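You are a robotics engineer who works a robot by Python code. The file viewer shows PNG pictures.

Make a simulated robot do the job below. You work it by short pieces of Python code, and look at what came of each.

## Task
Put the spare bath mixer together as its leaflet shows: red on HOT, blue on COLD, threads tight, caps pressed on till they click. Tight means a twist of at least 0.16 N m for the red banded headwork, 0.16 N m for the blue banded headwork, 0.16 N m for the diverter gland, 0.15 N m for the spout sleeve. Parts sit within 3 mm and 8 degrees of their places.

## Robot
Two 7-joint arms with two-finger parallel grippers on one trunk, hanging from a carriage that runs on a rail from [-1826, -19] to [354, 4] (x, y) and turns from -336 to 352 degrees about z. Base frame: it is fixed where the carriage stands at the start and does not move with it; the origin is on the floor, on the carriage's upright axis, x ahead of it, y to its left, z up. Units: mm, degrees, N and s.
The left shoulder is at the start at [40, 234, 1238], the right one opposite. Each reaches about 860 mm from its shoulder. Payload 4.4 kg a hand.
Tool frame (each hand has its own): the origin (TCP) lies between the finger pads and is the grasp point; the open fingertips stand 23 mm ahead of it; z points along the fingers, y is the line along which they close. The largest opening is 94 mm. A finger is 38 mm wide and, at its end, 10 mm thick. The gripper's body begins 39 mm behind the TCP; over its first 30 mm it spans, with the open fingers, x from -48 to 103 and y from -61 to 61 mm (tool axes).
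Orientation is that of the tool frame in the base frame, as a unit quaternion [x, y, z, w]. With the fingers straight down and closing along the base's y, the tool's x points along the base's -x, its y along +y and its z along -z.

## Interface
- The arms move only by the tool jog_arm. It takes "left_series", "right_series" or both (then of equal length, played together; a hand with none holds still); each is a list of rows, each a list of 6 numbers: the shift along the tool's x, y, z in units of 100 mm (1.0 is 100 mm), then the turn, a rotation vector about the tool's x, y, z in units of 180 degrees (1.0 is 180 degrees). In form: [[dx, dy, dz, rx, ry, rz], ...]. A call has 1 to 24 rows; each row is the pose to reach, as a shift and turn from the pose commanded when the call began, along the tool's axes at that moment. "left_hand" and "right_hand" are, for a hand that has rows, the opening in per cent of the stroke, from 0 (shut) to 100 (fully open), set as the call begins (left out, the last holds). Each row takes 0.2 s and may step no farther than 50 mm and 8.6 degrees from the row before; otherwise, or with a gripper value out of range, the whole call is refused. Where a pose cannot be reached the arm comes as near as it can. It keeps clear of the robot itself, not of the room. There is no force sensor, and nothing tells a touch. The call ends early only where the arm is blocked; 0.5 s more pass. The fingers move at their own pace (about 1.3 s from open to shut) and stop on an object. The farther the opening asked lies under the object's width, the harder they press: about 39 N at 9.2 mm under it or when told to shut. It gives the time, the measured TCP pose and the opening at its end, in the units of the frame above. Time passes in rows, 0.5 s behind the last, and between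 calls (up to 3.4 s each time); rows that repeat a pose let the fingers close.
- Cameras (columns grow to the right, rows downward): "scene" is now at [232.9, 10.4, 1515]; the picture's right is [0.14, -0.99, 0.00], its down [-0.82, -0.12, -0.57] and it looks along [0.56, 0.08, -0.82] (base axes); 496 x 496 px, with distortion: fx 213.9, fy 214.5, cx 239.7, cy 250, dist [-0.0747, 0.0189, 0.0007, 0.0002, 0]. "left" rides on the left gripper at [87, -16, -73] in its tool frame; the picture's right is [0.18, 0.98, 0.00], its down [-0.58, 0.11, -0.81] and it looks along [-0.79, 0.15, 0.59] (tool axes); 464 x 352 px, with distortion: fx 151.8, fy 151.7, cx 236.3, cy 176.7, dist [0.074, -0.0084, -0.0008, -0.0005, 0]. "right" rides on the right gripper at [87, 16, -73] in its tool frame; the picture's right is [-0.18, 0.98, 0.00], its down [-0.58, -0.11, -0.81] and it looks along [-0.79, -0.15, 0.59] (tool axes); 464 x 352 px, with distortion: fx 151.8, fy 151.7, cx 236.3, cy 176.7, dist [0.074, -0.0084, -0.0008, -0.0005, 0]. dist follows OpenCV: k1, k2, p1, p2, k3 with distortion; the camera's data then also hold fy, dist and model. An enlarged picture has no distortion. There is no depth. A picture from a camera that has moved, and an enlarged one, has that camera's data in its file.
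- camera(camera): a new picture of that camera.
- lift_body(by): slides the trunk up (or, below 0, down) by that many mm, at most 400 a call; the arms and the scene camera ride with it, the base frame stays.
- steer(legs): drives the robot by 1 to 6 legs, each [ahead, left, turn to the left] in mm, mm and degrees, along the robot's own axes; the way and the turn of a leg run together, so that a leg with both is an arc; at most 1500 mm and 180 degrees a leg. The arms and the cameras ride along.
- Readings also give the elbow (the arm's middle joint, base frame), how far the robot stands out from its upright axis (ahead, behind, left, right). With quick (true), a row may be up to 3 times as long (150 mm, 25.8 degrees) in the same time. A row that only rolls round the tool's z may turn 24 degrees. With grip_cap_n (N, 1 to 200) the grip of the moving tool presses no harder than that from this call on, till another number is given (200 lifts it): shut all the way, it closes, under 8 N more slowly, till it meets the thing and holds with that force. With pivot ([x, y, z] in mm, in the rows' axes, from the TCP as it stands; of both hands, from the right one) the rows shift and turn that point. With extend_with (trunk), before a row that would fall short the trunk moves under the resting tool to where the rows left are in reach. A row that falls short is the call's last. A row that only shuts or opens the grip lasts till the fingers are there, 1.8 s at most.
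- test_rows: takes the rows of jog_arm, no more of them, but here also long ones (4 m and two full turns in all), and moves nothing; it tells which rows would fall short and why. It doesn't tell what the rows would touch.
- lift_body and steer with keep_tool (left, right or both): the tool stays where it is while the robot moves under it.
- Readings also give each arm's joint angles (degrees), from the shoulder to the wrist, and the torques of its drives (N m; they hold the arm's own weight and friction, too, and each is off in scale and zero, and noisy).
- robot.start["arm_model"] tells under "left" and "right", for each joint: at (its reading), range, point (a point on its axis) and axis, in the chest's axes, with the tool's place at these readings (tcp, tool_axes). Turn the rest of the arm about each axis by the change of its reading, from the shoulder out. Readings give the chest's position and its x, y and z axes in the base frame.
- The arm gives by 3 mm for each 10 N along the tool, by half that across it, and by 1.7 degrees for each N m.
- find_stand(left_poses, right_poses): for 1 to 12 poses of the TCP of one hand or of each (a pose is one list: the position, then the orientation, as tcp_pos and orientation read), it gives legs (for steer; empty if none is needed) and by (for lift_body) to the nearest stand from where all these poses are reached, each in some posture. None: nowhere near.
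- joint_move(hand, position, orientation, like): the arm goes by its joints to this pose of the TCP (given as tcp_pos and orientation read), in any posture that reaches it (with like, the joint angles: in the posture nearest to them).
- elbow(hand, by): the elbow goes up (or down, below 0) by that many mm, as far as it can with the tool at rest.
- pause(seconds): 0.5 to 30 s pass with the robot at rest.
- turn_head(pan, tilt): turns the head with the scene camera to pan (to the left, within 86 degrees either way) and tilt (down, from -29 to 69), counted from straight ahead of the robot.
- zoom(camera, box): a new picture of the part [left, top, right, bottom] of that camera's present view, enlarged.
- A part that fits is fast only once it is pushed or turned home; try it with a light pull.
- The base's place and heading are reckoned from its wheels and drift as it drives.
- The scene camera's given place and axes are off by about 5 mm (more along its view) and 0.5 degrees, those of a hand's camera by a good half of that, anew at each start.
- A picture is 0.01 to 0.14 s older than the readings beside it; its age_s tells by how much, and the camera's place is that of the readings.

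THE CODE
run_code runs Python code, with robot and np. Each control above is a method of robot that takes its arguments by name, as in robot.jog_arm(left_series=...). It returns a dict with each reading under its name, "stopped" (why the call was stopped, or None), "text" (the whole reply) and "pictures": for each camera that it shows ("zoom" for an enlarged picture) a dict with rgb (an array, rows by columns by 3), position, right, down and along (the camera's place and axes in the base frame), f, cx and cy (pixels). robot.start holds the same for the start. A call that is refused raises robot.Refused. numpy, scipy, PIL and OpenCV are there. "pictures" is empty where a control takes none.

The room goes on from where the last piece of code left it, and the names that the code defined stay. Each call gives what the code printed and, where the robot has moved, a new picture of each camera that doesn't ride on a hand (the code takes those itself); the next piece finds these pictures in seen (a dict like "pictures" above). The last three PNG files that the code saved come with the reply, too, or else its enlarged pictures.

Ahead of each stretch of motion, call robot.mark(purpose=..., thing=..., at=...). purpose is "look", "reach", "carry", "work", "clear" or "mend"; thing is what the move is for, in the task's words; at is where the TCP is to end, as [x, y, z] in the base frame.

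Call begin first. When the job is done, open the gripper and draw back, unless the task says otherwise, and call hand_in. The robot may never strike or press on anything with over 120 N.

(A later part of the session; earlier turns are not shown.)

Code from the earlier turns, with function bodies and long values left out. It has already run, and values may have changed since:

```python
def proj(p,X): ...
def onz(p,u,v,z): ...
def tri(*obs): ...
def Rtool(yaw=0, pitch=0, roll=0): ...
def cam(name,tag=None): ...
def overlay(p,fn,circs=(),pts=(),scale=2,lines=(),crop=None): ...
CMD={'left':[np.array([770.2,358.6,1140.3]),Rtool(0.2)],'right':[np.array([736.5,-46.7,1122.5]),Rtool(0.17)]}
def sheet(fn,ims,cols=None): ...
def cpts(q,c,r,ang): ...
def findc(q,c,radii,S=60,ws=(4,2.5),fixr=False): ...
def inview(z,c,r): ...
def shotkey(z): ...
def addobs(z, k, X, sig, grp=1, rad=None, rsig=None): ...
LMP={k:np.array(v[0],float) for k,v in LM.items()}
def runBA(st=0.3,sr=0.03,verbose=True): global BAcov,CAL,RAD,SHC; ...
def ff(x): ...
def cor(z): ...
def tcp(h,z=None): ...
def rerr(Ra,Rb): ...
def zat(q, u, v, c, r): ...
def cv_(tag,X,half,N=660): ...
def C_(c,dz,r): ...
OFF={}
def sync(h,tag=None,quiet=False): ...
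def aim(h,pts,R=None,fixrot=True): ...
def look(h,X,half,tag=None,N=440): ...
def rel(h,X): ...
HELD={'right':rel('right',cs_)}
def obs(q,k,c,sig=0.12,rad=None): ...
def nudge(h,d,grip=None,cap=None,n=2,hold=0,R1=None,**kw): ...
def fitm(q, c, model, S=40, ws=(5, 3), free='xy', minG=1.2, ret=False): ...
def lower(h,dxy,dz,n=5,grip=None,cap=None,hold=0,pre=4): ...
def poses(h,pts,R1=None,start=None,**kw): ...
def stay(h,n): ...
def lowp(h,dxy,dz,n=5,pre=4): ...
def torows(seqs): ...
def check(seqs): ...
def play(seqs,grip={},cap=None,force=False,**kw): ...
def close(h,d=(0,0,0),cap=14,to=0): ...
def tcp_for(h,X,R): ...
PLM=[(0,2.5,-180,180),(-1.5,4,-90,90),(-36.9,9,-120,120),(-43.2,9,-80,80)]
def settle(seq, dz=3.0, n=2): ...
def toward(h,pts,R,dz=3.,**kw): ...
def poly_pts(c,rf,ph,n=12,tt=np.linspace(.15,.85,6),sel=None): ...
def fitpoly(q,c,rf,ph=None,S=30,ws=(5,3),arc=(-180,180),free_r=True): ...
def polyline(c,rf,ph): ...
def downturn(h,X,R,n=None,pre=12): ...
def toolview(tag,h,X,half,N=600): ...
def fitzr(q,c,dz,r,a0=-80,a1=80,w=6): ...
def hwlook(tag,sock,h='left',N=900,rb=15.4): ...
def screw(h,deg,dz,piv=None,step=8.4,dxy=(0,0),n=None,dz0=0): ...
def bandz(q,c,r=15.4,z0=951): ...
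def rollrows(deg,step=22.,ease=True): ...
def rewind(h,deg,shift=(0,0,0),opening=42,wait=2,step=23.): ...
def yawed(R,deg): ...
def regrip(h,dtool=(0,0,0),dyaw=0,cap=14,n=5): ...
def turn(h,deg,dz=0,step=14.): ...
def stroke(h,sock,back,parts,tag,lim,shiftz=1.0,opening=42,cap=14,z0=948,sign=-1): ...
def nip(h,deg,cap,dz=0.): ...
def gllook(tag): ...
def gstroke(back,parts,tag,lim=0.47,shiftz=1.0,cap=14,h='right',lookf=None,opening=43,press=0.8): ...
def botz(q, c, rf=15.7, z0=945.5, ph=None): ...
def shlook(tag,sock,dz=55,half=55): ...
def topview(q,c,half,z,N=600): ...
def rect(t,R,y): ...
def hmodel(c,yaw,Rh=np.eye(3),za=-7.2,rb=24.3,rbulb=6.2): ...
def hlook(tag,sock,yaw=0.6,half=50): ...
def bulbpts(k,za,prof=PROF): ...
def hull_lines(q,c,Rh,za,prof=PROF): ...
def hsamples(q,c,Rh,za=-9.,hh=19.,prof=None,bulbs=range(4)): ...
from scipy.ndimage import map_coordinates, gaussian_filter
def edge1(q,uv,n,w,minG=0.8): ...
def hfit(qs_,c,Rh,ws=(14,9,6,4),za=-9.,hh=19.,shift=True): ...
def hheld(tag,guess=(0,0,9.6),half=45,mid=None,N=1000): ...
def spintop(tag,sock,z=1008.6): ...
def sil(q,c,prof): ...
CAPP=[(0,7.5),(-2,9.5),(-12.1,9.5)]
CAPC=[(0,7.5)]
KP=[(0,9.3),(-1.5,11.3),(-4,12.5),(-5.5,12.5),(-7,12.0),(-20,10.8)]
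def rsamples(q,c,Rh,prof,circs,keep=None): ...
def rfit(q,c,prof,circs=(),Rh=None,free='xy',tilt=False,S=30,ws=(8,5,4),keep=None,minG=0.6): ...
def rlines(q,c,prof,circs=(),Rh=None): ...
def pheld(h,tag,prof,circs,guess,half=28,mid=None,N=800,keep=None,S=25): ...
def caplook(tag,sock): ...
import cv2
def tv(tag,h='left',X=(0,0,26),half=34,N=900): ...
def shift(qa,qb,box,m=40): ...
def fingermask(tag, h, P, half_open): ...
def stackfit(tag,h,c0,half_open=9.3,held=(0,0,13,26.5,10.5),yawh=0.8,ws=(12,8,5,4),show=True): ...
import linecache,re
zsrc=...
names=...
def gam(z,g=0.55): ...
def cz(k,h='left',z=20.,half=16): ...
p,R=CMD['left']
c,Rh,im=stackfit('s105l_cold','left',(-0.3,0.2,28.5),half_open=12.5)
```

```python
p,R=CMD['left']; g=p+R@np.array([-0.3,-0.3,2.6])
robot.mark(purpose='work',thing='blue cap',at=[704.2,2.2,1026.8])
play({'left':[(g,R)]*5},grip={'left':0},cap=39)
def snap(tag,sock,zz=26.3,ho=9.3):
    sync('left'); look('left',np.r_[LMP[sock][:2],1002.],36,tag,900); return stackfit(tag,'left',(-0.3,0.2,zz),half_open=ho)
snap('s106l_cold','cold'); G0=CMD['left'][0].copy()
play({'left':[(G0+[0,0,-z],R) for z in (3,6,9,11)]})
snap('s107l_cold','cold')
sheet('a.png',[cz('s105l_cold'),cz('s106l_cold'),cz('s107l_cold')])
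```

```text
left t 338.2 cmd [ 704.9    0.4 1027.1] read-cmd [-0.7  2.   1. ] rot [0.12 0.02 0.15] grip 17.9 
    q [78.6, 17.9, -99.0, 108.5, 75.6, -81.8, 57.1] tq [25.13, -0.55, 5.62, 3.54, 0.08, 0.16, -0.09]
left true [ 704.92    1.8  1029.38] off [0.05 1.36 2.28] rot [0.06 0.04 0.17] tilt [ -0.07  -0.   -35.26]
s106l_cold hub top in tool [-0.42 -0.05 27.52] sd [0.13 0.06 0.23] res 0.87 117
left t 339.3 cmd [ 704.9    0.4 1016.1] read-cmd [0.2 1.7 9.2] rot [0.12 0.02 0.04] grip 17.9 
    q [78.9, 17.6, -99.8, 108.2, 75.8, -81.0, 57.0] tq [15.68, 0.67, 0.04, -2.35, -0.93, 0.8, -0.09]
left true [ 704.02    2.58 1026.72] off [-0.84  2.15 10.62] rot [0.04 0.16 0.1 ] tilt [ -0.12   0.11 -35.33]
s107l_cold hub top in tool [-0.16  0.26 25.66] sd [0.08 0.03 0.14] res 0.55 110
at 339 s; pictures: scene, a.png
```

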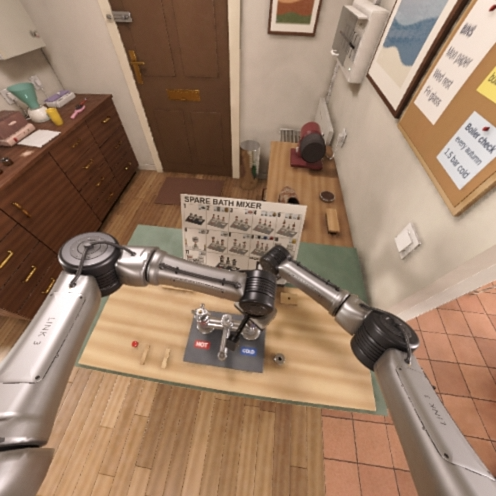

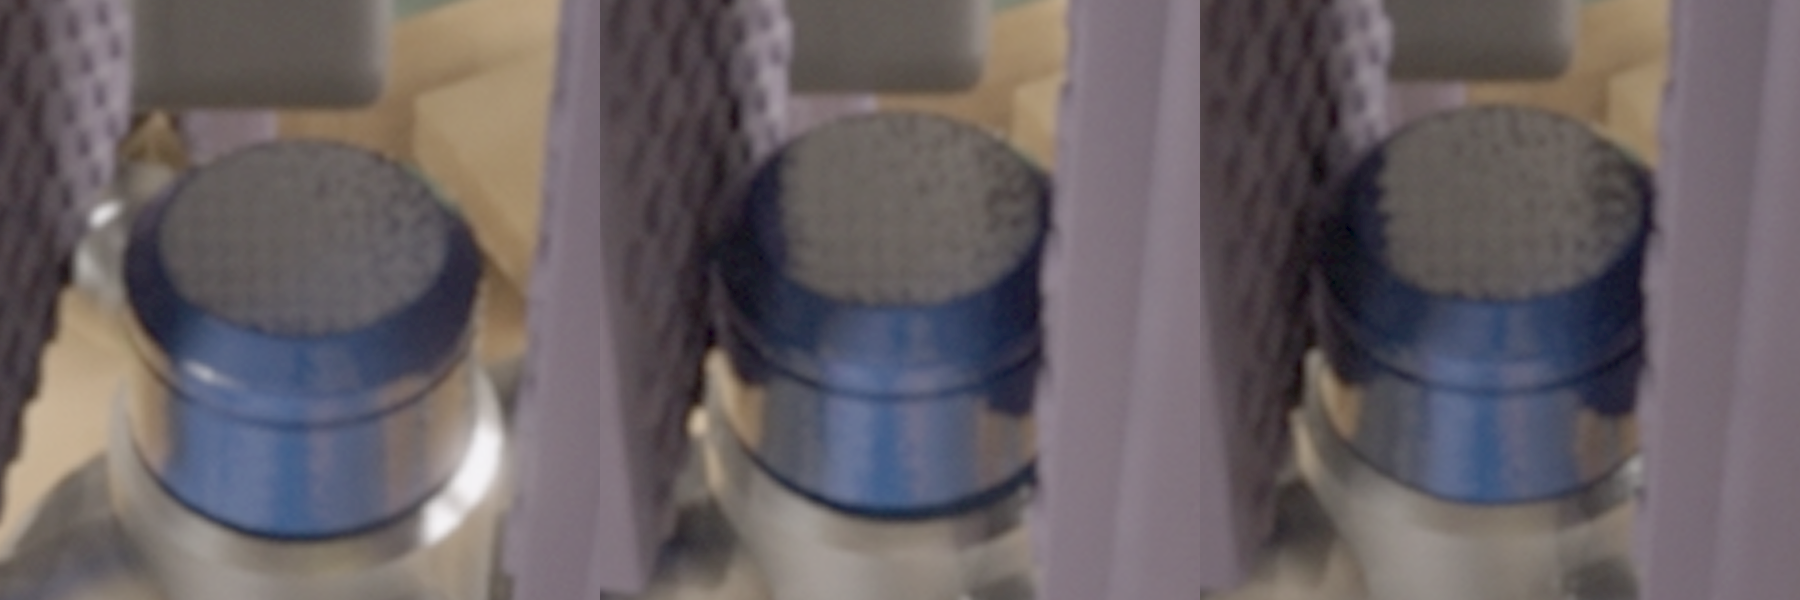

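```python
robot.mark(purpose='work',thing='blue cap (light pull)',at=[704.2,2.2,1026.8])
p,R=CMD['left']
play({'left':[(np.r_[p[:2],z],R) for z in (1020.5,1024.5,1027.3,1028.7)]})
snap('s108l_cold','cold')
sheet('a.png',[cz('s107l_cold'),cz('s108l_cold')])
```

```text
left t 340.3 cmd [ 704.9    0.4 1028.7] read-cmd [ 0.1  1.7 -3.4] rot [0.12 0.02 0.04] grip 18.1 
    q [78.9, 17.7, -99.7, 108.3, 75.7, -81.1, 57.2] tq [27.5, -0.73, 7.34, 4.61, 0.22, -0.21, -0.06]
left true [ 703.68    2.26 1026.67] off [-1.18  1.82 -2.03] rot [0.15 0.   0.2 ] tilt [  0.03  -0.01 -35.23]
s108l_cold hub top in tool [-0.12  0.3  25.53] sd [0.14 0.06 0.24] res 0.95 117
at 340 s; pictures: scene, a.png
```

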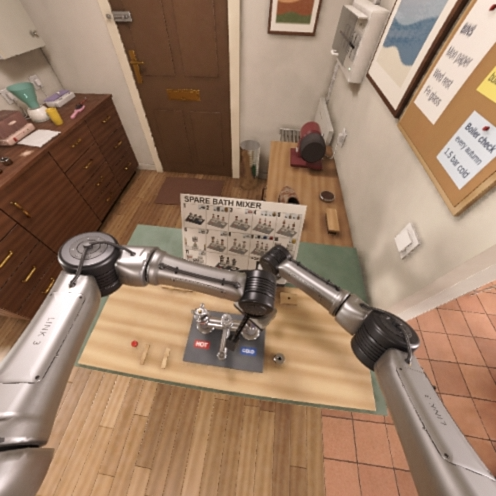

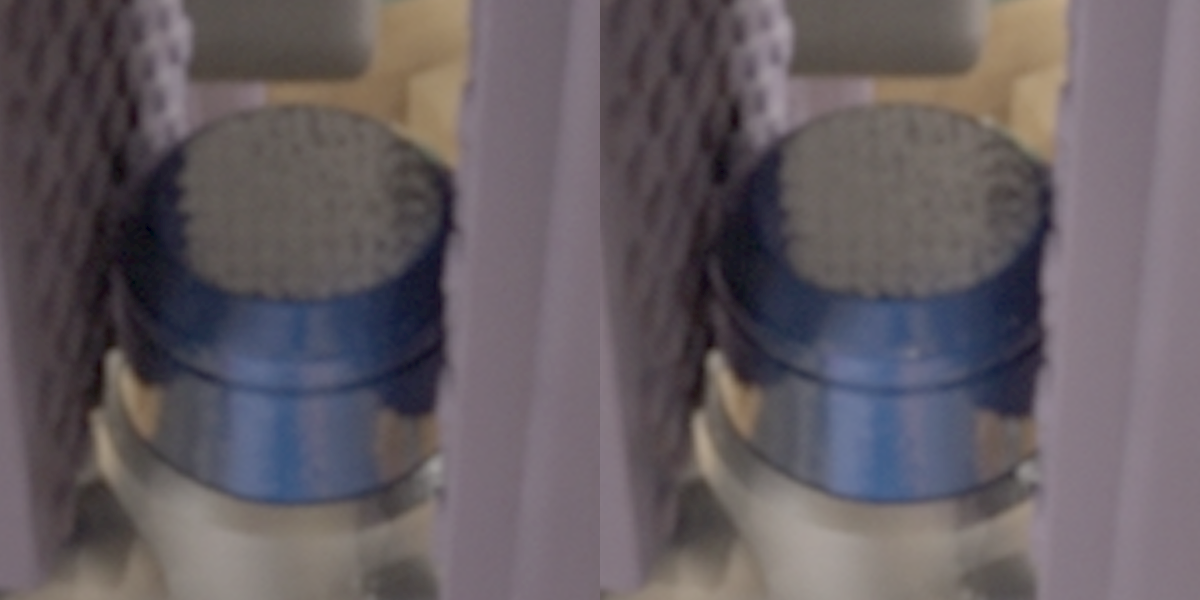

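```python
p0,R0=CMD['left']
robot.mark(purpose='clear',thing='blue cap on COLD',at=[704.5,1.5,1050.0])
a=[(p0+[0,0,-1.8],R0)]*3
s1=poses('left',[p0+[0,0,22]],start=a[-1],n=2)
play({'left':a+s1},grip={'left':32})
OFF['left']=(np.array([0.,1.5,0.]),np.eye(3))
RC=np.array([605.3,371.0,872.4])
X=tcp_for('right',[LMP['mid'][0]+0.3,LMP['mid'][1],997+21+20],Rtool(0)); print(X)
OFF['right']=(np.array([-0.3,0.3,-0.5]),np.eye(3))
sl=toward('left',[[695,25,1060],[650,200,1045],[609,360,955],[605.3,371.0,912]],Rtool(-35),blend=22,vmax=42)
sr=toward('right',[[872,-46,950],[820,30,1030],[X[0]+8,X[1]-2,1062],X],Rtool(0),blend=22,vmax=34)
sr=stay('right',3)+sr; sl=sl+[sl[-1]]*(len(sr)-len(sl))
for a_,b_ in zip(sl,sr): print(a_[0].round(0),b_[0].round(0))
print(check({'left':sl,'right':sr}))
```

```text
left t 341.7 cmd [ 704.9    0.4 1050.7] read-cmd [0.  1.8 1.5] rot [0.12 0.02 0.15] grip 31.8 
    q [80.9, 18.0, -97.8, 109.8, 78.1, -83.0, 57.7] tq [25.25, -1.04, 6.5, 2.74, 0.05, 0.06, -0.11]
[ 704.36   76.62 1045.7 ]
[ 702.    8. 1054.] [873. -47. 889.]
[ 695.   27. 1058.] [873. -47. 889.]
[ 686.   60. 1057.] [873. -47. 889.]
[ 676.   97. 1054.] [873. -47. 897.]
[ 667.  134. 1051.] [873. -47. 915.]
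[ 657.  171. 1047.] [871. -44. 944.]
[ 648.  207. 1039.] [860. -28. 970.]
[ 639.  240. 1022.] [845.  -7. 992.]
[ 631.  273. 1003.] [ 831.   14. 1014.]
[623. 305. 985.] [ 811.   33. 1032.]
[614. 338. 966.] [ 782.   46. 1042.]
[608. 361. 943.] [ 752.   58. 1051.]
[606. 367. 923.] [ 725.   69. 1058.]
[605. 369. 915.] [ 709.   75. 1055.]
[605. 369. 913.] [ 705.   76. 1049.]
[605. 369. 912.] [ 705.   76. 1048.]
[605. 369. 912.] [ 705.   76. 1046.]
every row is in reach
at 342 s; pictures: scene
```

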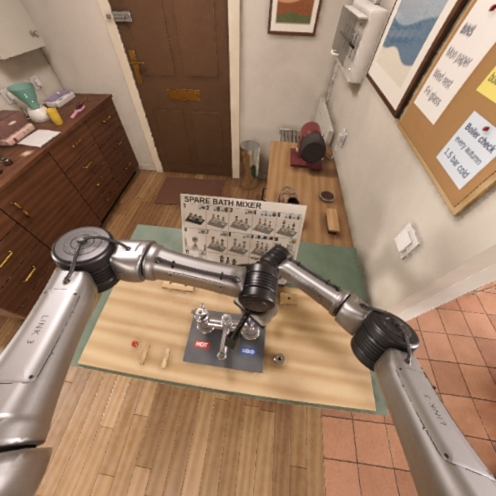

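```python
robot.mark(purpose='carry',thing='black knob (right); left reaches for the red cap',at=[704.4,76.6,1045.7])
play({'left':sl,'right':sr})
sync('left','s109_left'); ql=look('left',RC+[0,0,-4],28,'s109l_red',800); cr,_,e,n=rfit(ql,RC,CAPP,CAPC); print('red',cr,e,n,rel('left',cr))
q,c,c2,Rh=pheld('right','s109r_mid',KP,(),HELD['right'],half=45,mid=np.array([703,77,1005.]),N=1100,keep=5)
qc=cv_('s109r_mid',[703,77,994],15,600); cc,rr,e=findc(qc,[703,77,997.],[2.5],S=80); print('tip',cc,rr,e)
sheet('a.png',[overlay(q,None,[C_(cc,0,2.5)],lines=rlines(q,c2,KP,(),Rh),scale=0.9),overlay(ql,None,lines=rlines(ql,cr,CAPP,CAPC),scale=1)])
```

```text
left t 345.5 cmd [605.3 369.5 912. ] read-cmd [-1.   1.8 -1.3] rot [-0.11  0.03  0.2 ] grip 31.8 
    q [69.7, 73.6, -115.0, 122.9, 57.1, -57.7, 25.3] tq [13.41, 5.78, 3.59, 5.34, 0.05, 0.11, -0.09]
right t 345.5 cmd [ 704.7   76.3 1046.2] read-cmd [ 0.6  1.8 -1.1] rot [-0.23 -0.   -0.11] grip 24.5 
    q [66.2, 7.2, -82.2, 100.4, 67.4, -98.6, 90.3] tq [21.41, -1.06, 8.64, 2.41, 0.21, 0.04, 0.2]
left true [603.87 372.06 911.42] off [-1.43  2.56 -0.58] rot [-0.07  0.06  0.21] tilt [ -0.09   0.04 -34.79]
red [605.12 371.56 872.4 ] 0.95 240 [-1.32  0.37 39.02]
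right true [ 704.19   76.7  1044.65] off [-0.48  0.37 -1.55] rot [-0.19 -0.02 -0.15] tilt [-0.19 -0.02 -0.15]
 xy-fit [1.02 0.43 7.7 ] 0.5 124
 full [ 702.66   77.12 1036.96] [1.53 0.44 7.69] axis in tool [-0.037, 0.003, 0.999] 0.46 125
tip [700.71  76.95 997.  ] [2.42] 0.5989332981078842
at 346 s; pictures: scene, a.png
```

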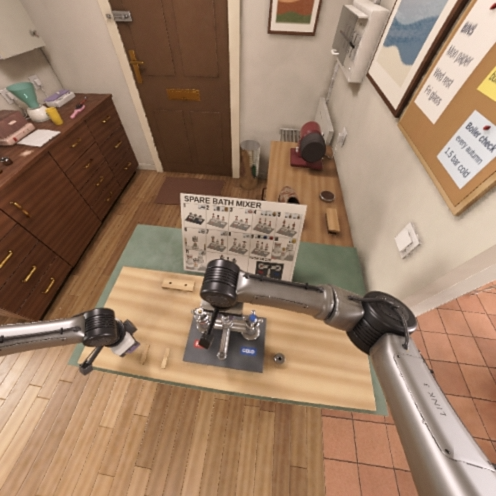

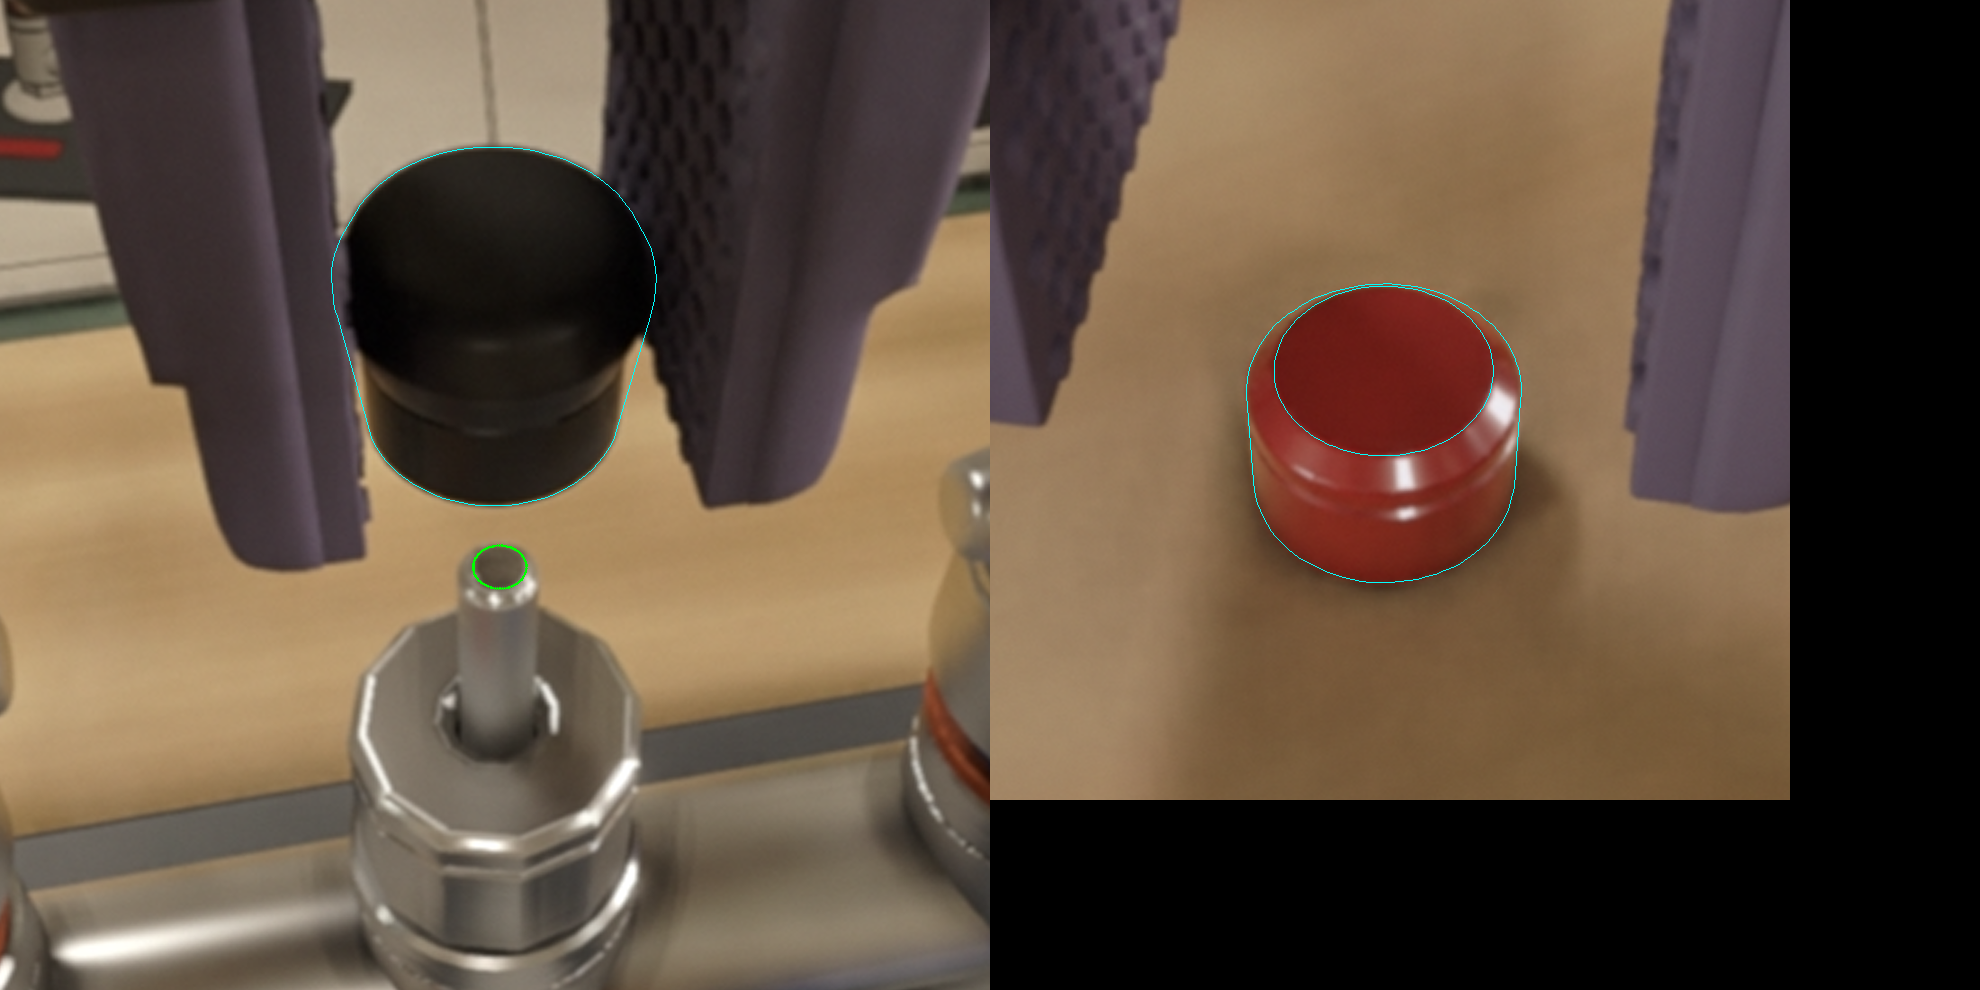

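```python
obs=[(qc,*proj(qc,cc))]; ims=[overlay(qc,None,pts=[obs[0][1:]],scale=0.75)]
for k in ('s83_mix','s80_mix'):
    qq=cv_(k,[703,77,992],15,600); c_,rr,e=findc(qq,[703,77,994.],[2.5],S=80); obs.append((qq,*proj(qq,c_))); print(k,c_,rr,e,tri(obs[0],obs[-1])); ims.append(overlay(qq,None,pts=[obs[-1][1:]],scale=0.75))
qq=look('left',[703,77,1000],45,'s109l_mid',450); ims.append(qq)
sheet('a.png',ims)
```

```text
s83_mix [703.42  77.86 994.  ] [2.63] 0.7077108423856147 (array([702.86,  77.2 , 994.63]), [0.69, 0.69])
s80_mix [703.29  77.89 994.  ] [2.61] 0.637967487205958 (array([702.67,  77.22, 994.87]), [0.67, 0.67])
at 346 s; pictures: a.png
```

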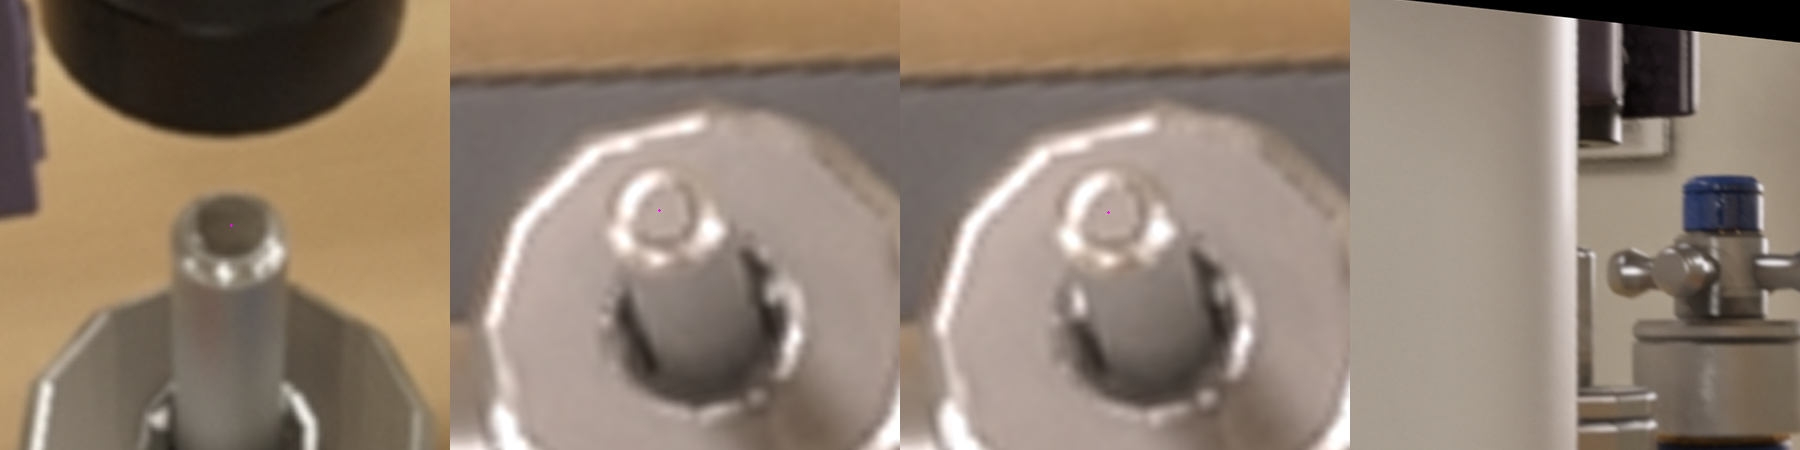

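```python
qq=look('left',[698,74,1008],24,'s109l_mid',960)
tip=onz(qc,*proj(qc,cc),995.0); print(tip)
RODP=[(0,2.5),(-1.5,4),(-27,4)]
sheet('a.png',[gam(qq,0.7),overlay(qq,None,lines=rlines(qq,tip,RODP)+rlines(qq,c2,KP,(),Rh),scale=1)])
print('knob bottom',c2-Rh[:,2]*20,c-[0,0,20])
```

```text
[702.15  76.69 995.  ]
knob bottom [ 703.4    77.11 1016.97] [ 703.17   77.1  1016.94]
at 346 s; pictures: a.png
```

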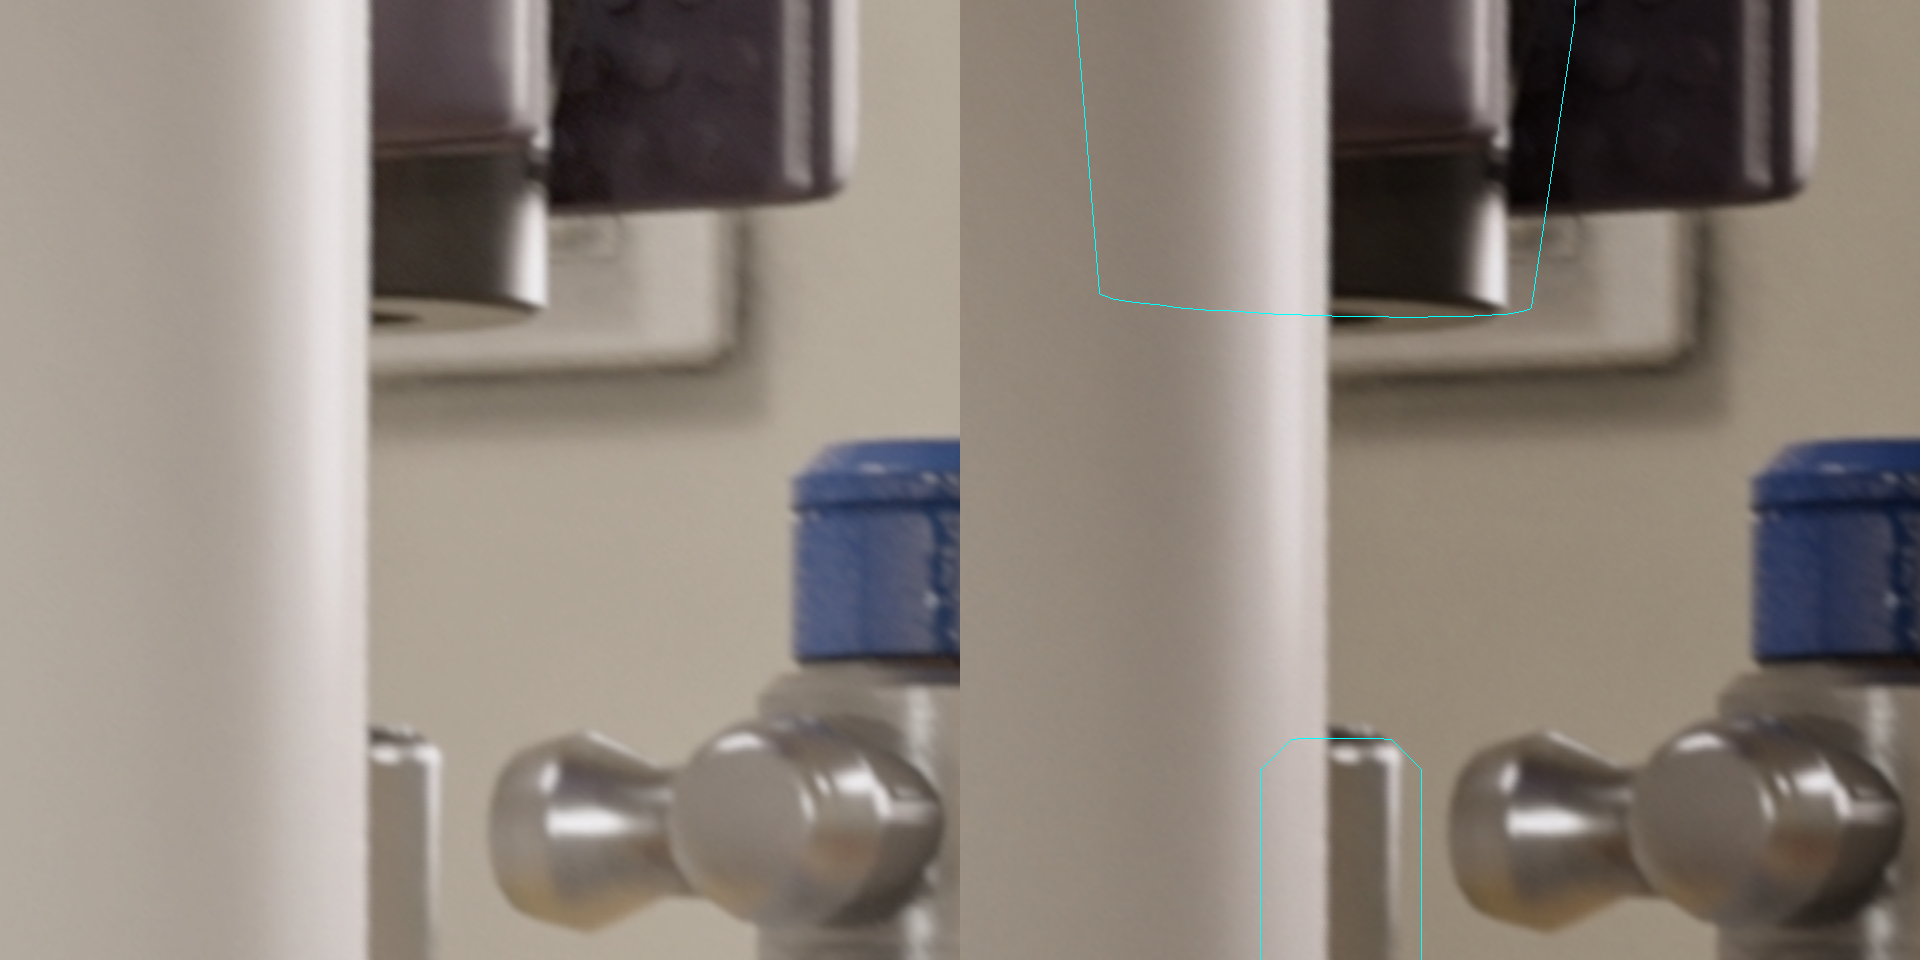

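```python
robot.mark(purpose='carry',thing='black knob',at=[702.9,76.3,1017.5])
p,R=CMD['right']; d=np.array([-1.35,-0.4,0])
play({'right':[(p+d*f+[0,0,-z],R) for f,z in ((0.6,3),(1,9),(1,15),(1,19),(1,22),(1,25),(1,27))]},grip={'right':0},cap=39)
def kn(tag,zc=995):
    sync('right'); q=look('right',[703,77,zc],40,tag+'r',900); cam('left'); qq=look('left',[698,74,zc-6],24,tag+'l',900); return q,qq
q,qq=kn('s110'); sheet('a.png',[gam(q,0.65),gam(qq,0.7)])
```

```text
right t 347.3 cmd [ 703.3   75.9 1019.2] read-cmd [ 0.2 -0.  -0.7] rot [-0.23 -0.   -0.11] grip 23.1 
    q [64.0, 7.4, -83.9, 99.2, 64.8, -96.5, 89.3] tq [21.78, -1.32, 8.81, 2.42, 0.22, 0.19, 0.2]
right true [ 702.15   75.84 1019.52] off [-1.17 -0.09  0.32] rot [-0.26  0.08 -0.2 ] tilt [-0.26  0.08 -0.2 ]
at 347 s; pictures: scene, a.png
```

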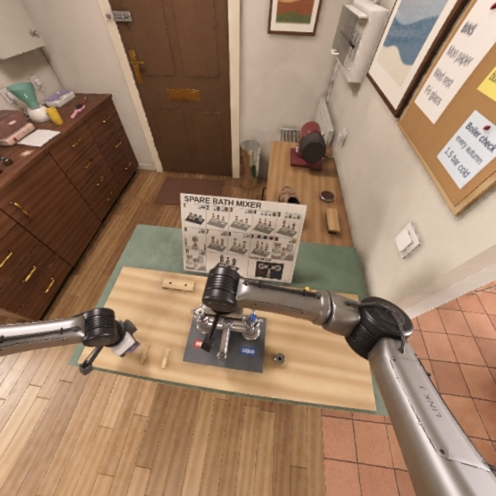

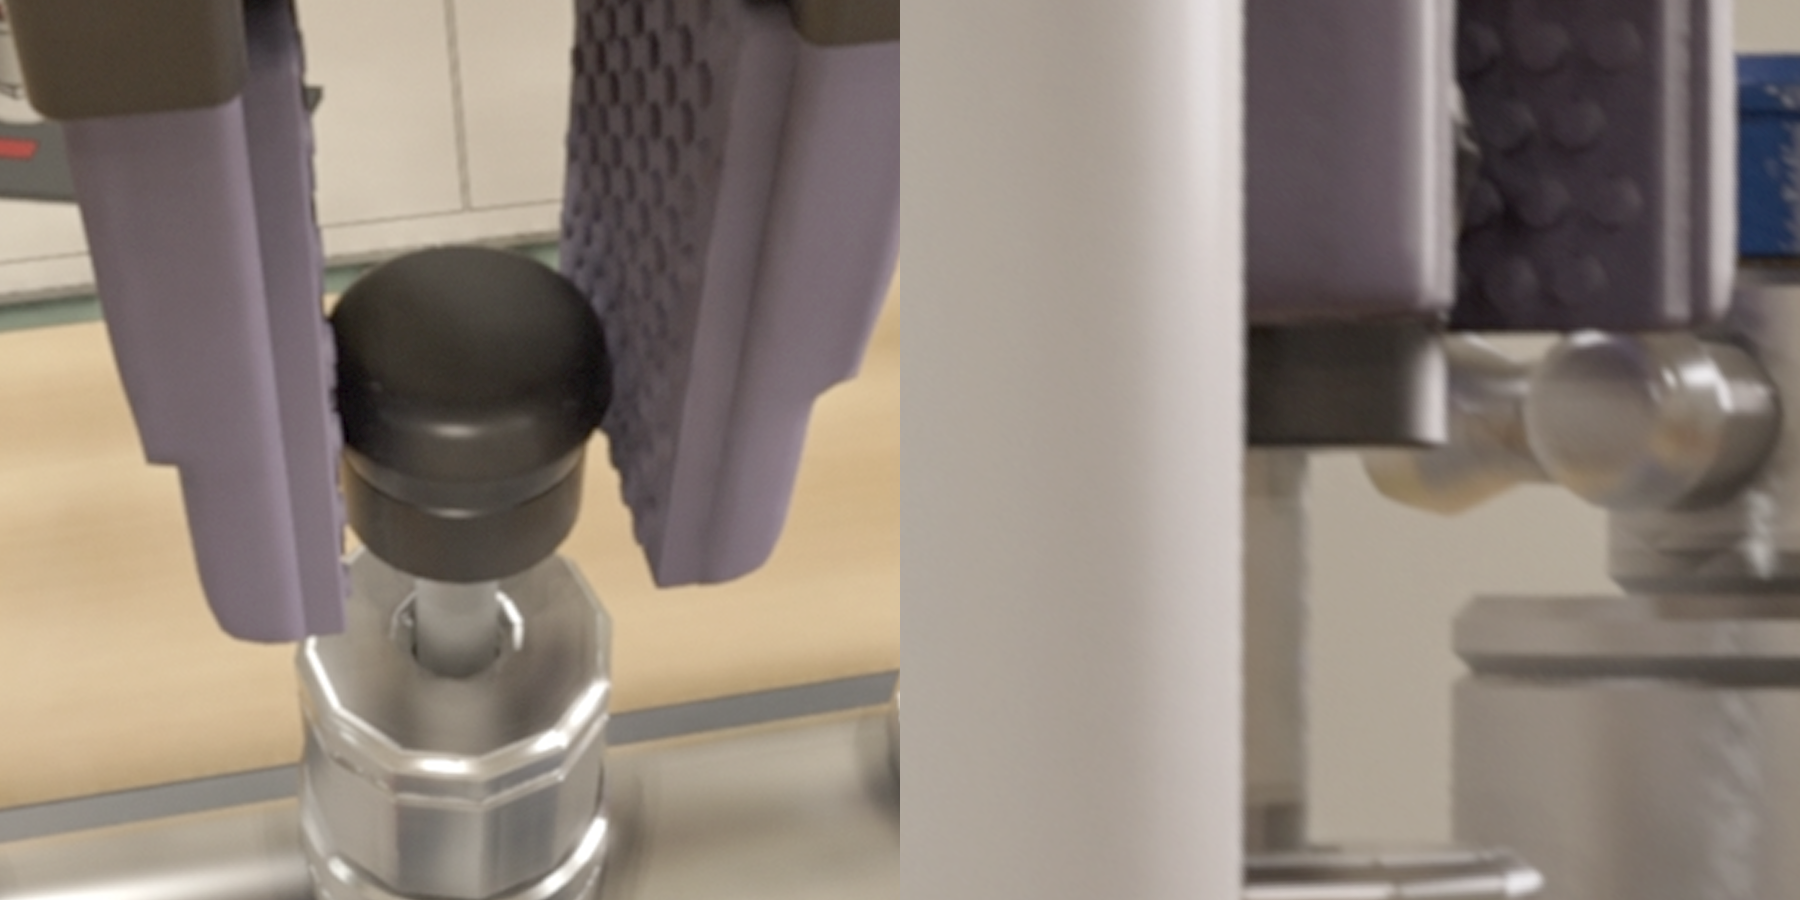

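```python
robot.mark(purpose='work',thing='black knob',at=[703.3,76.3,1008.0])
p,R=CMD['right']; d=np.array([0.4,0.1,0])
play({'right':[(p+d+[0,0,-z],R) for z in (2,5,8,10)]})
q,qq=kn('s111',988); sheet('a.png',[gam(q,0.65),gam(qq,0.7)])
```

```text
right t 348.1 cmd [ 703.7   76.  1009.2] read-cmd [-0.9  1.3  6.5] rot [-0.23  0.11 -0.11] grip 23.1 
    q [63.7, 7.3, -84.1, 98.8, 64.6, -96.2, 89.0] tq [15.96, 0.11, 4.76, -0.48, -0.29, 0.62, 0.17]
right true [ 702.7    76.89 1014.62] off [-1.01  0.86  5.42] rot [-0.24  0.21 -0.12] tilt [-0.24  0.21 -0.12]
at 348 s; pictures: scene, a.png
```

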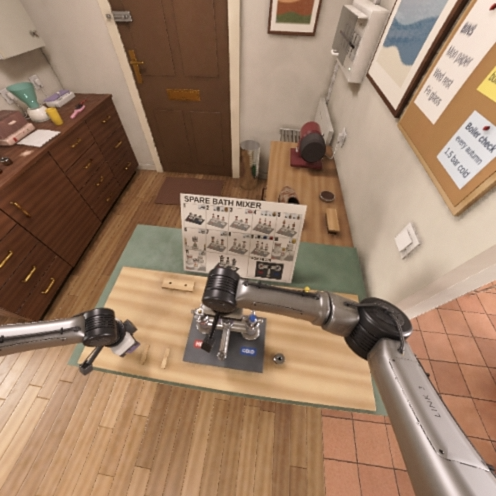

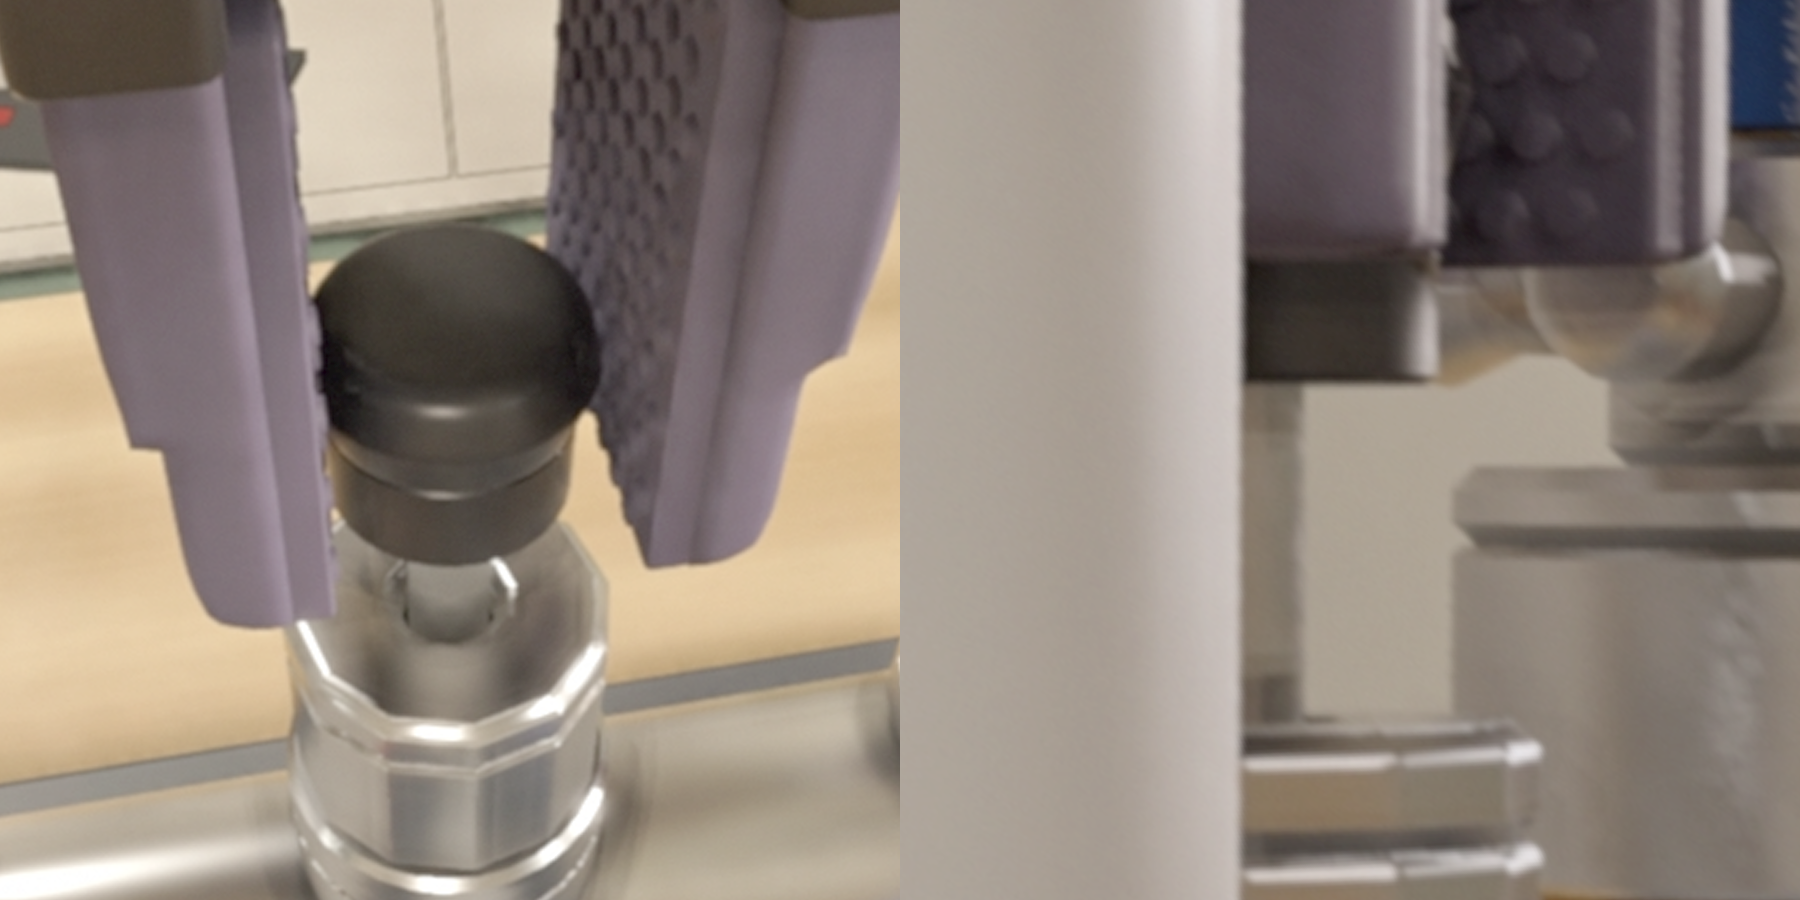

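```python
p,R=CMD['right']
play({'right':[(p+[0,0,-z],R) for z in (2,3.7,4.7)]})
q1,qq1=kn('s112',988)
robot.mark(purpose='work',thing='black knob (light pull)',at=[702.9,76.5,1014.6])
p,R=CMD['right']
play({'right':[(np.r_[p[:2],z],R) for z in (1009,1013,1015.6,1017.0)]})
q2,qq2=kn('s113',988)
sheet('a.png',[gam(x,0.7)[150:800,320:760] for x in (qq,qq1,qq2)])
```

```text
right t 348.8 cmd [ 703.7   76.  1004.5] read-cmd [1.4 1.4 9.7] rot [-0.34 -0.11  0.  ] grip 23.1 
    q [63.7, 7.2, -84.1, 98.7, 64.4, -96.2, 89.0] tq [12.44, 1.72, 0.69, -0.88, -0.29, 0.92, 0.2]
right true [ 704.44   76.85 1013.88] off [0.73 0.83 9.38] rot [-0.23 -0.1  -0.01] tilt [-0.23 -0.1  -0.01]
right t 350.1 cmd [ 703.7   76.  1017. ] read-cmd [-0.   1.9  0. ] rot [-0.23 -0.   -0.11] grip 23.1 
    q [63.7, 7.4, -83.8, 99.0, 64.5, -96.4, 89.0] tq [21.69, -0.72, 8.84, 2.49, 0.23, 0.09, 0.17]
right true [ 703.62   75.78 1015.59] off [-0.09 -0.25 -1.41] rot [-0.21 -0.04 -0.15] tilt [-0.21 -0.04 -0.15]
at 350 s; pictures: scene, a.png
```

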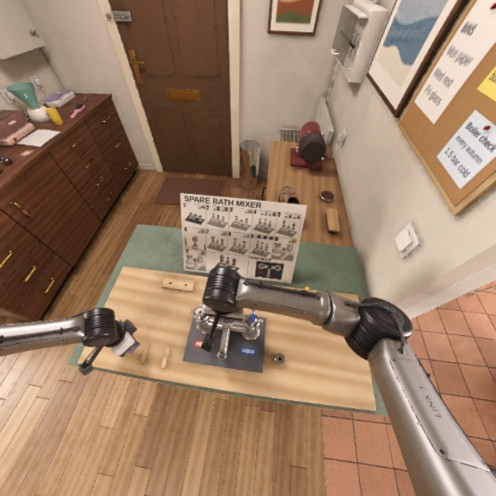

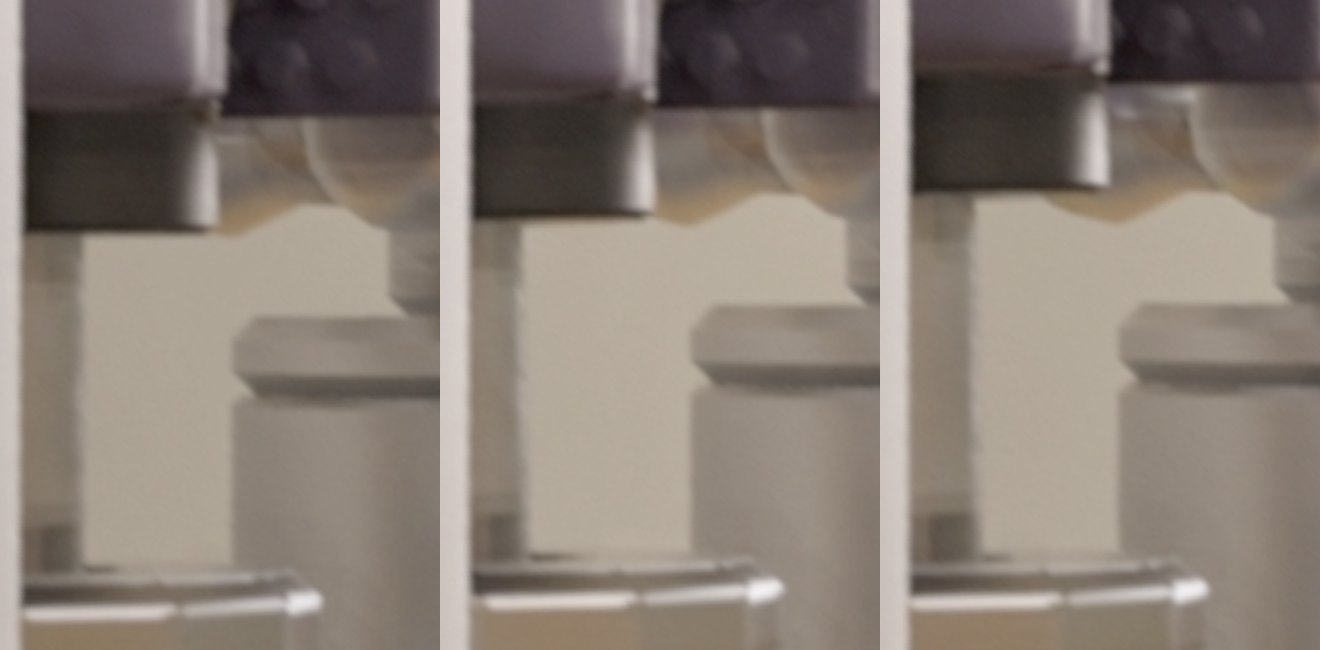

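```python
print('PLM',PLM)
def vedge(im,x0,x1,y0,y1):
    g=gaussian_filter(im.astype(float).mean(2),1.2); G=np.gradient(g,axis=1)[y0:y1,x0:x1].mean(0); i=np.abs(G).argmax(); a,b,c=np.abs(G[i-1:i+2]); return x0+i+0.5*(a-c)/(a-2*b+c)
S=[]
for k in ('s110l','s111l','s112l','s113l'):
    x=cv_(k,[698,74,982],24,900); S.append(x)
    sh=vedge(x['rgb'],540,570,580,680)
    print(k,'shroud',round(sh,1),'rod',[round(vedge(x['rgb'],395,425,y,y+40)-sh,1) for y in (420,470,520,570,620,670)])
sheet('a.png',[cv2.resize(np.clip((x['rgb'][300:780,340:580].astype(float)-90)*2.6,0,255).astype(np.uint8),None,fx=2,fy=2) for x in S])
sheet('b.png',[gam(toolview(k,'right',np.array([0,0,35.]),26,640),0.7) for k in ('s111r','s112r','s113r')])
```

```text
PLM [(0, 2.5, -180, 180), (-1.5, 4, -90, 90), (-36.9, 9, -120, 120), (-43.2, 9, -80, 80)]
s110l shroud 550.8 rod [np.float64(-142.9), np.float64(-143.0), np.float64(-150.3), np.float64(-143.8), np.float64(-143.5), np.float64(-144.0)]
Traceback (most recent call last):
  File "code165", line 8, in <module>
    print(k,'shroud',round(sh,1),'rod',[round(vedge(x['rgb'],395,425,y,y+40)-sh,1) for y in (420,470,520,570,620,670)])
                                              ~~~~~^^^^^^^^^^^^^^^^^^^^^^^^^
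  File "code165", line 3, in vedge
    g=gaussian_filter(im.astype(float).mean(2),1.2); G=np.gradient(g,axis=1)[y0:y1,x0:x1].mean(0); i=np.abs(G).argmax(); a,b,c=np.abs(G[i-1:i+2]); return x0+i+0.5*(a-c)/(a-2*b+c)
                                                                                                                         ^^^^^
ValueError: not enough values to unpack (expected 3, got 0)
at 350 s; pictures: none, as the robot has not moved
```

```python
S=[cv_(k,[698,74,982],24,900) for k in ('s110l','s111l','s112l','s113l')]
sheet('a.png',[cv2.resize(np.clip((x['rgb'][300:780,340:580].astype(float)-70)*2.2,0,255).astype(np.uint8),None,fx=2,fy=2) for x in S])
sheet('b.png',[gam(toolview(k,'right',np.array([0,0,35.]),26,640),0.7) for k in ('s111r','s112r','s113r')])
def vedge(im,x0,x1,y0,y1):
    g=gaussian_filter(im.astype(float).mean(2),1.2); G=np.gradient(g,axis=1)[y0:y1,x0:x1].mean(0); i=int(np.clip(np.abs(G).argmax(),1,len(G)-2)); a,b,c=np.abs(G[i-1:i+2]); return float(x0+i+0.5*(a-c)/(a-2*b+c))
for x in S:
    sh=vedge(x['rgb'],540,570,580,680); print(round(sh,1),[round(vedge(x['rgb'],370,435,y,y+40)-sh,1) for y in (420,470,520,570,620,660)])
```

```text
550.8 [-142.9, -143.0, -150.3, -143.8, -143.5, -143.7]
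551.4 [-152.3, -148.5, -156.1, -153.2, -148.8, -149.2]
571.7 [-175.9, -175.3, -174.5, -172.7, -169.5, -164.9]
557.6 [-148.3, -147.6, -147.1, -145.4, -144.4, -138.0]
at 350 s; pictures: a.png, b.png
```

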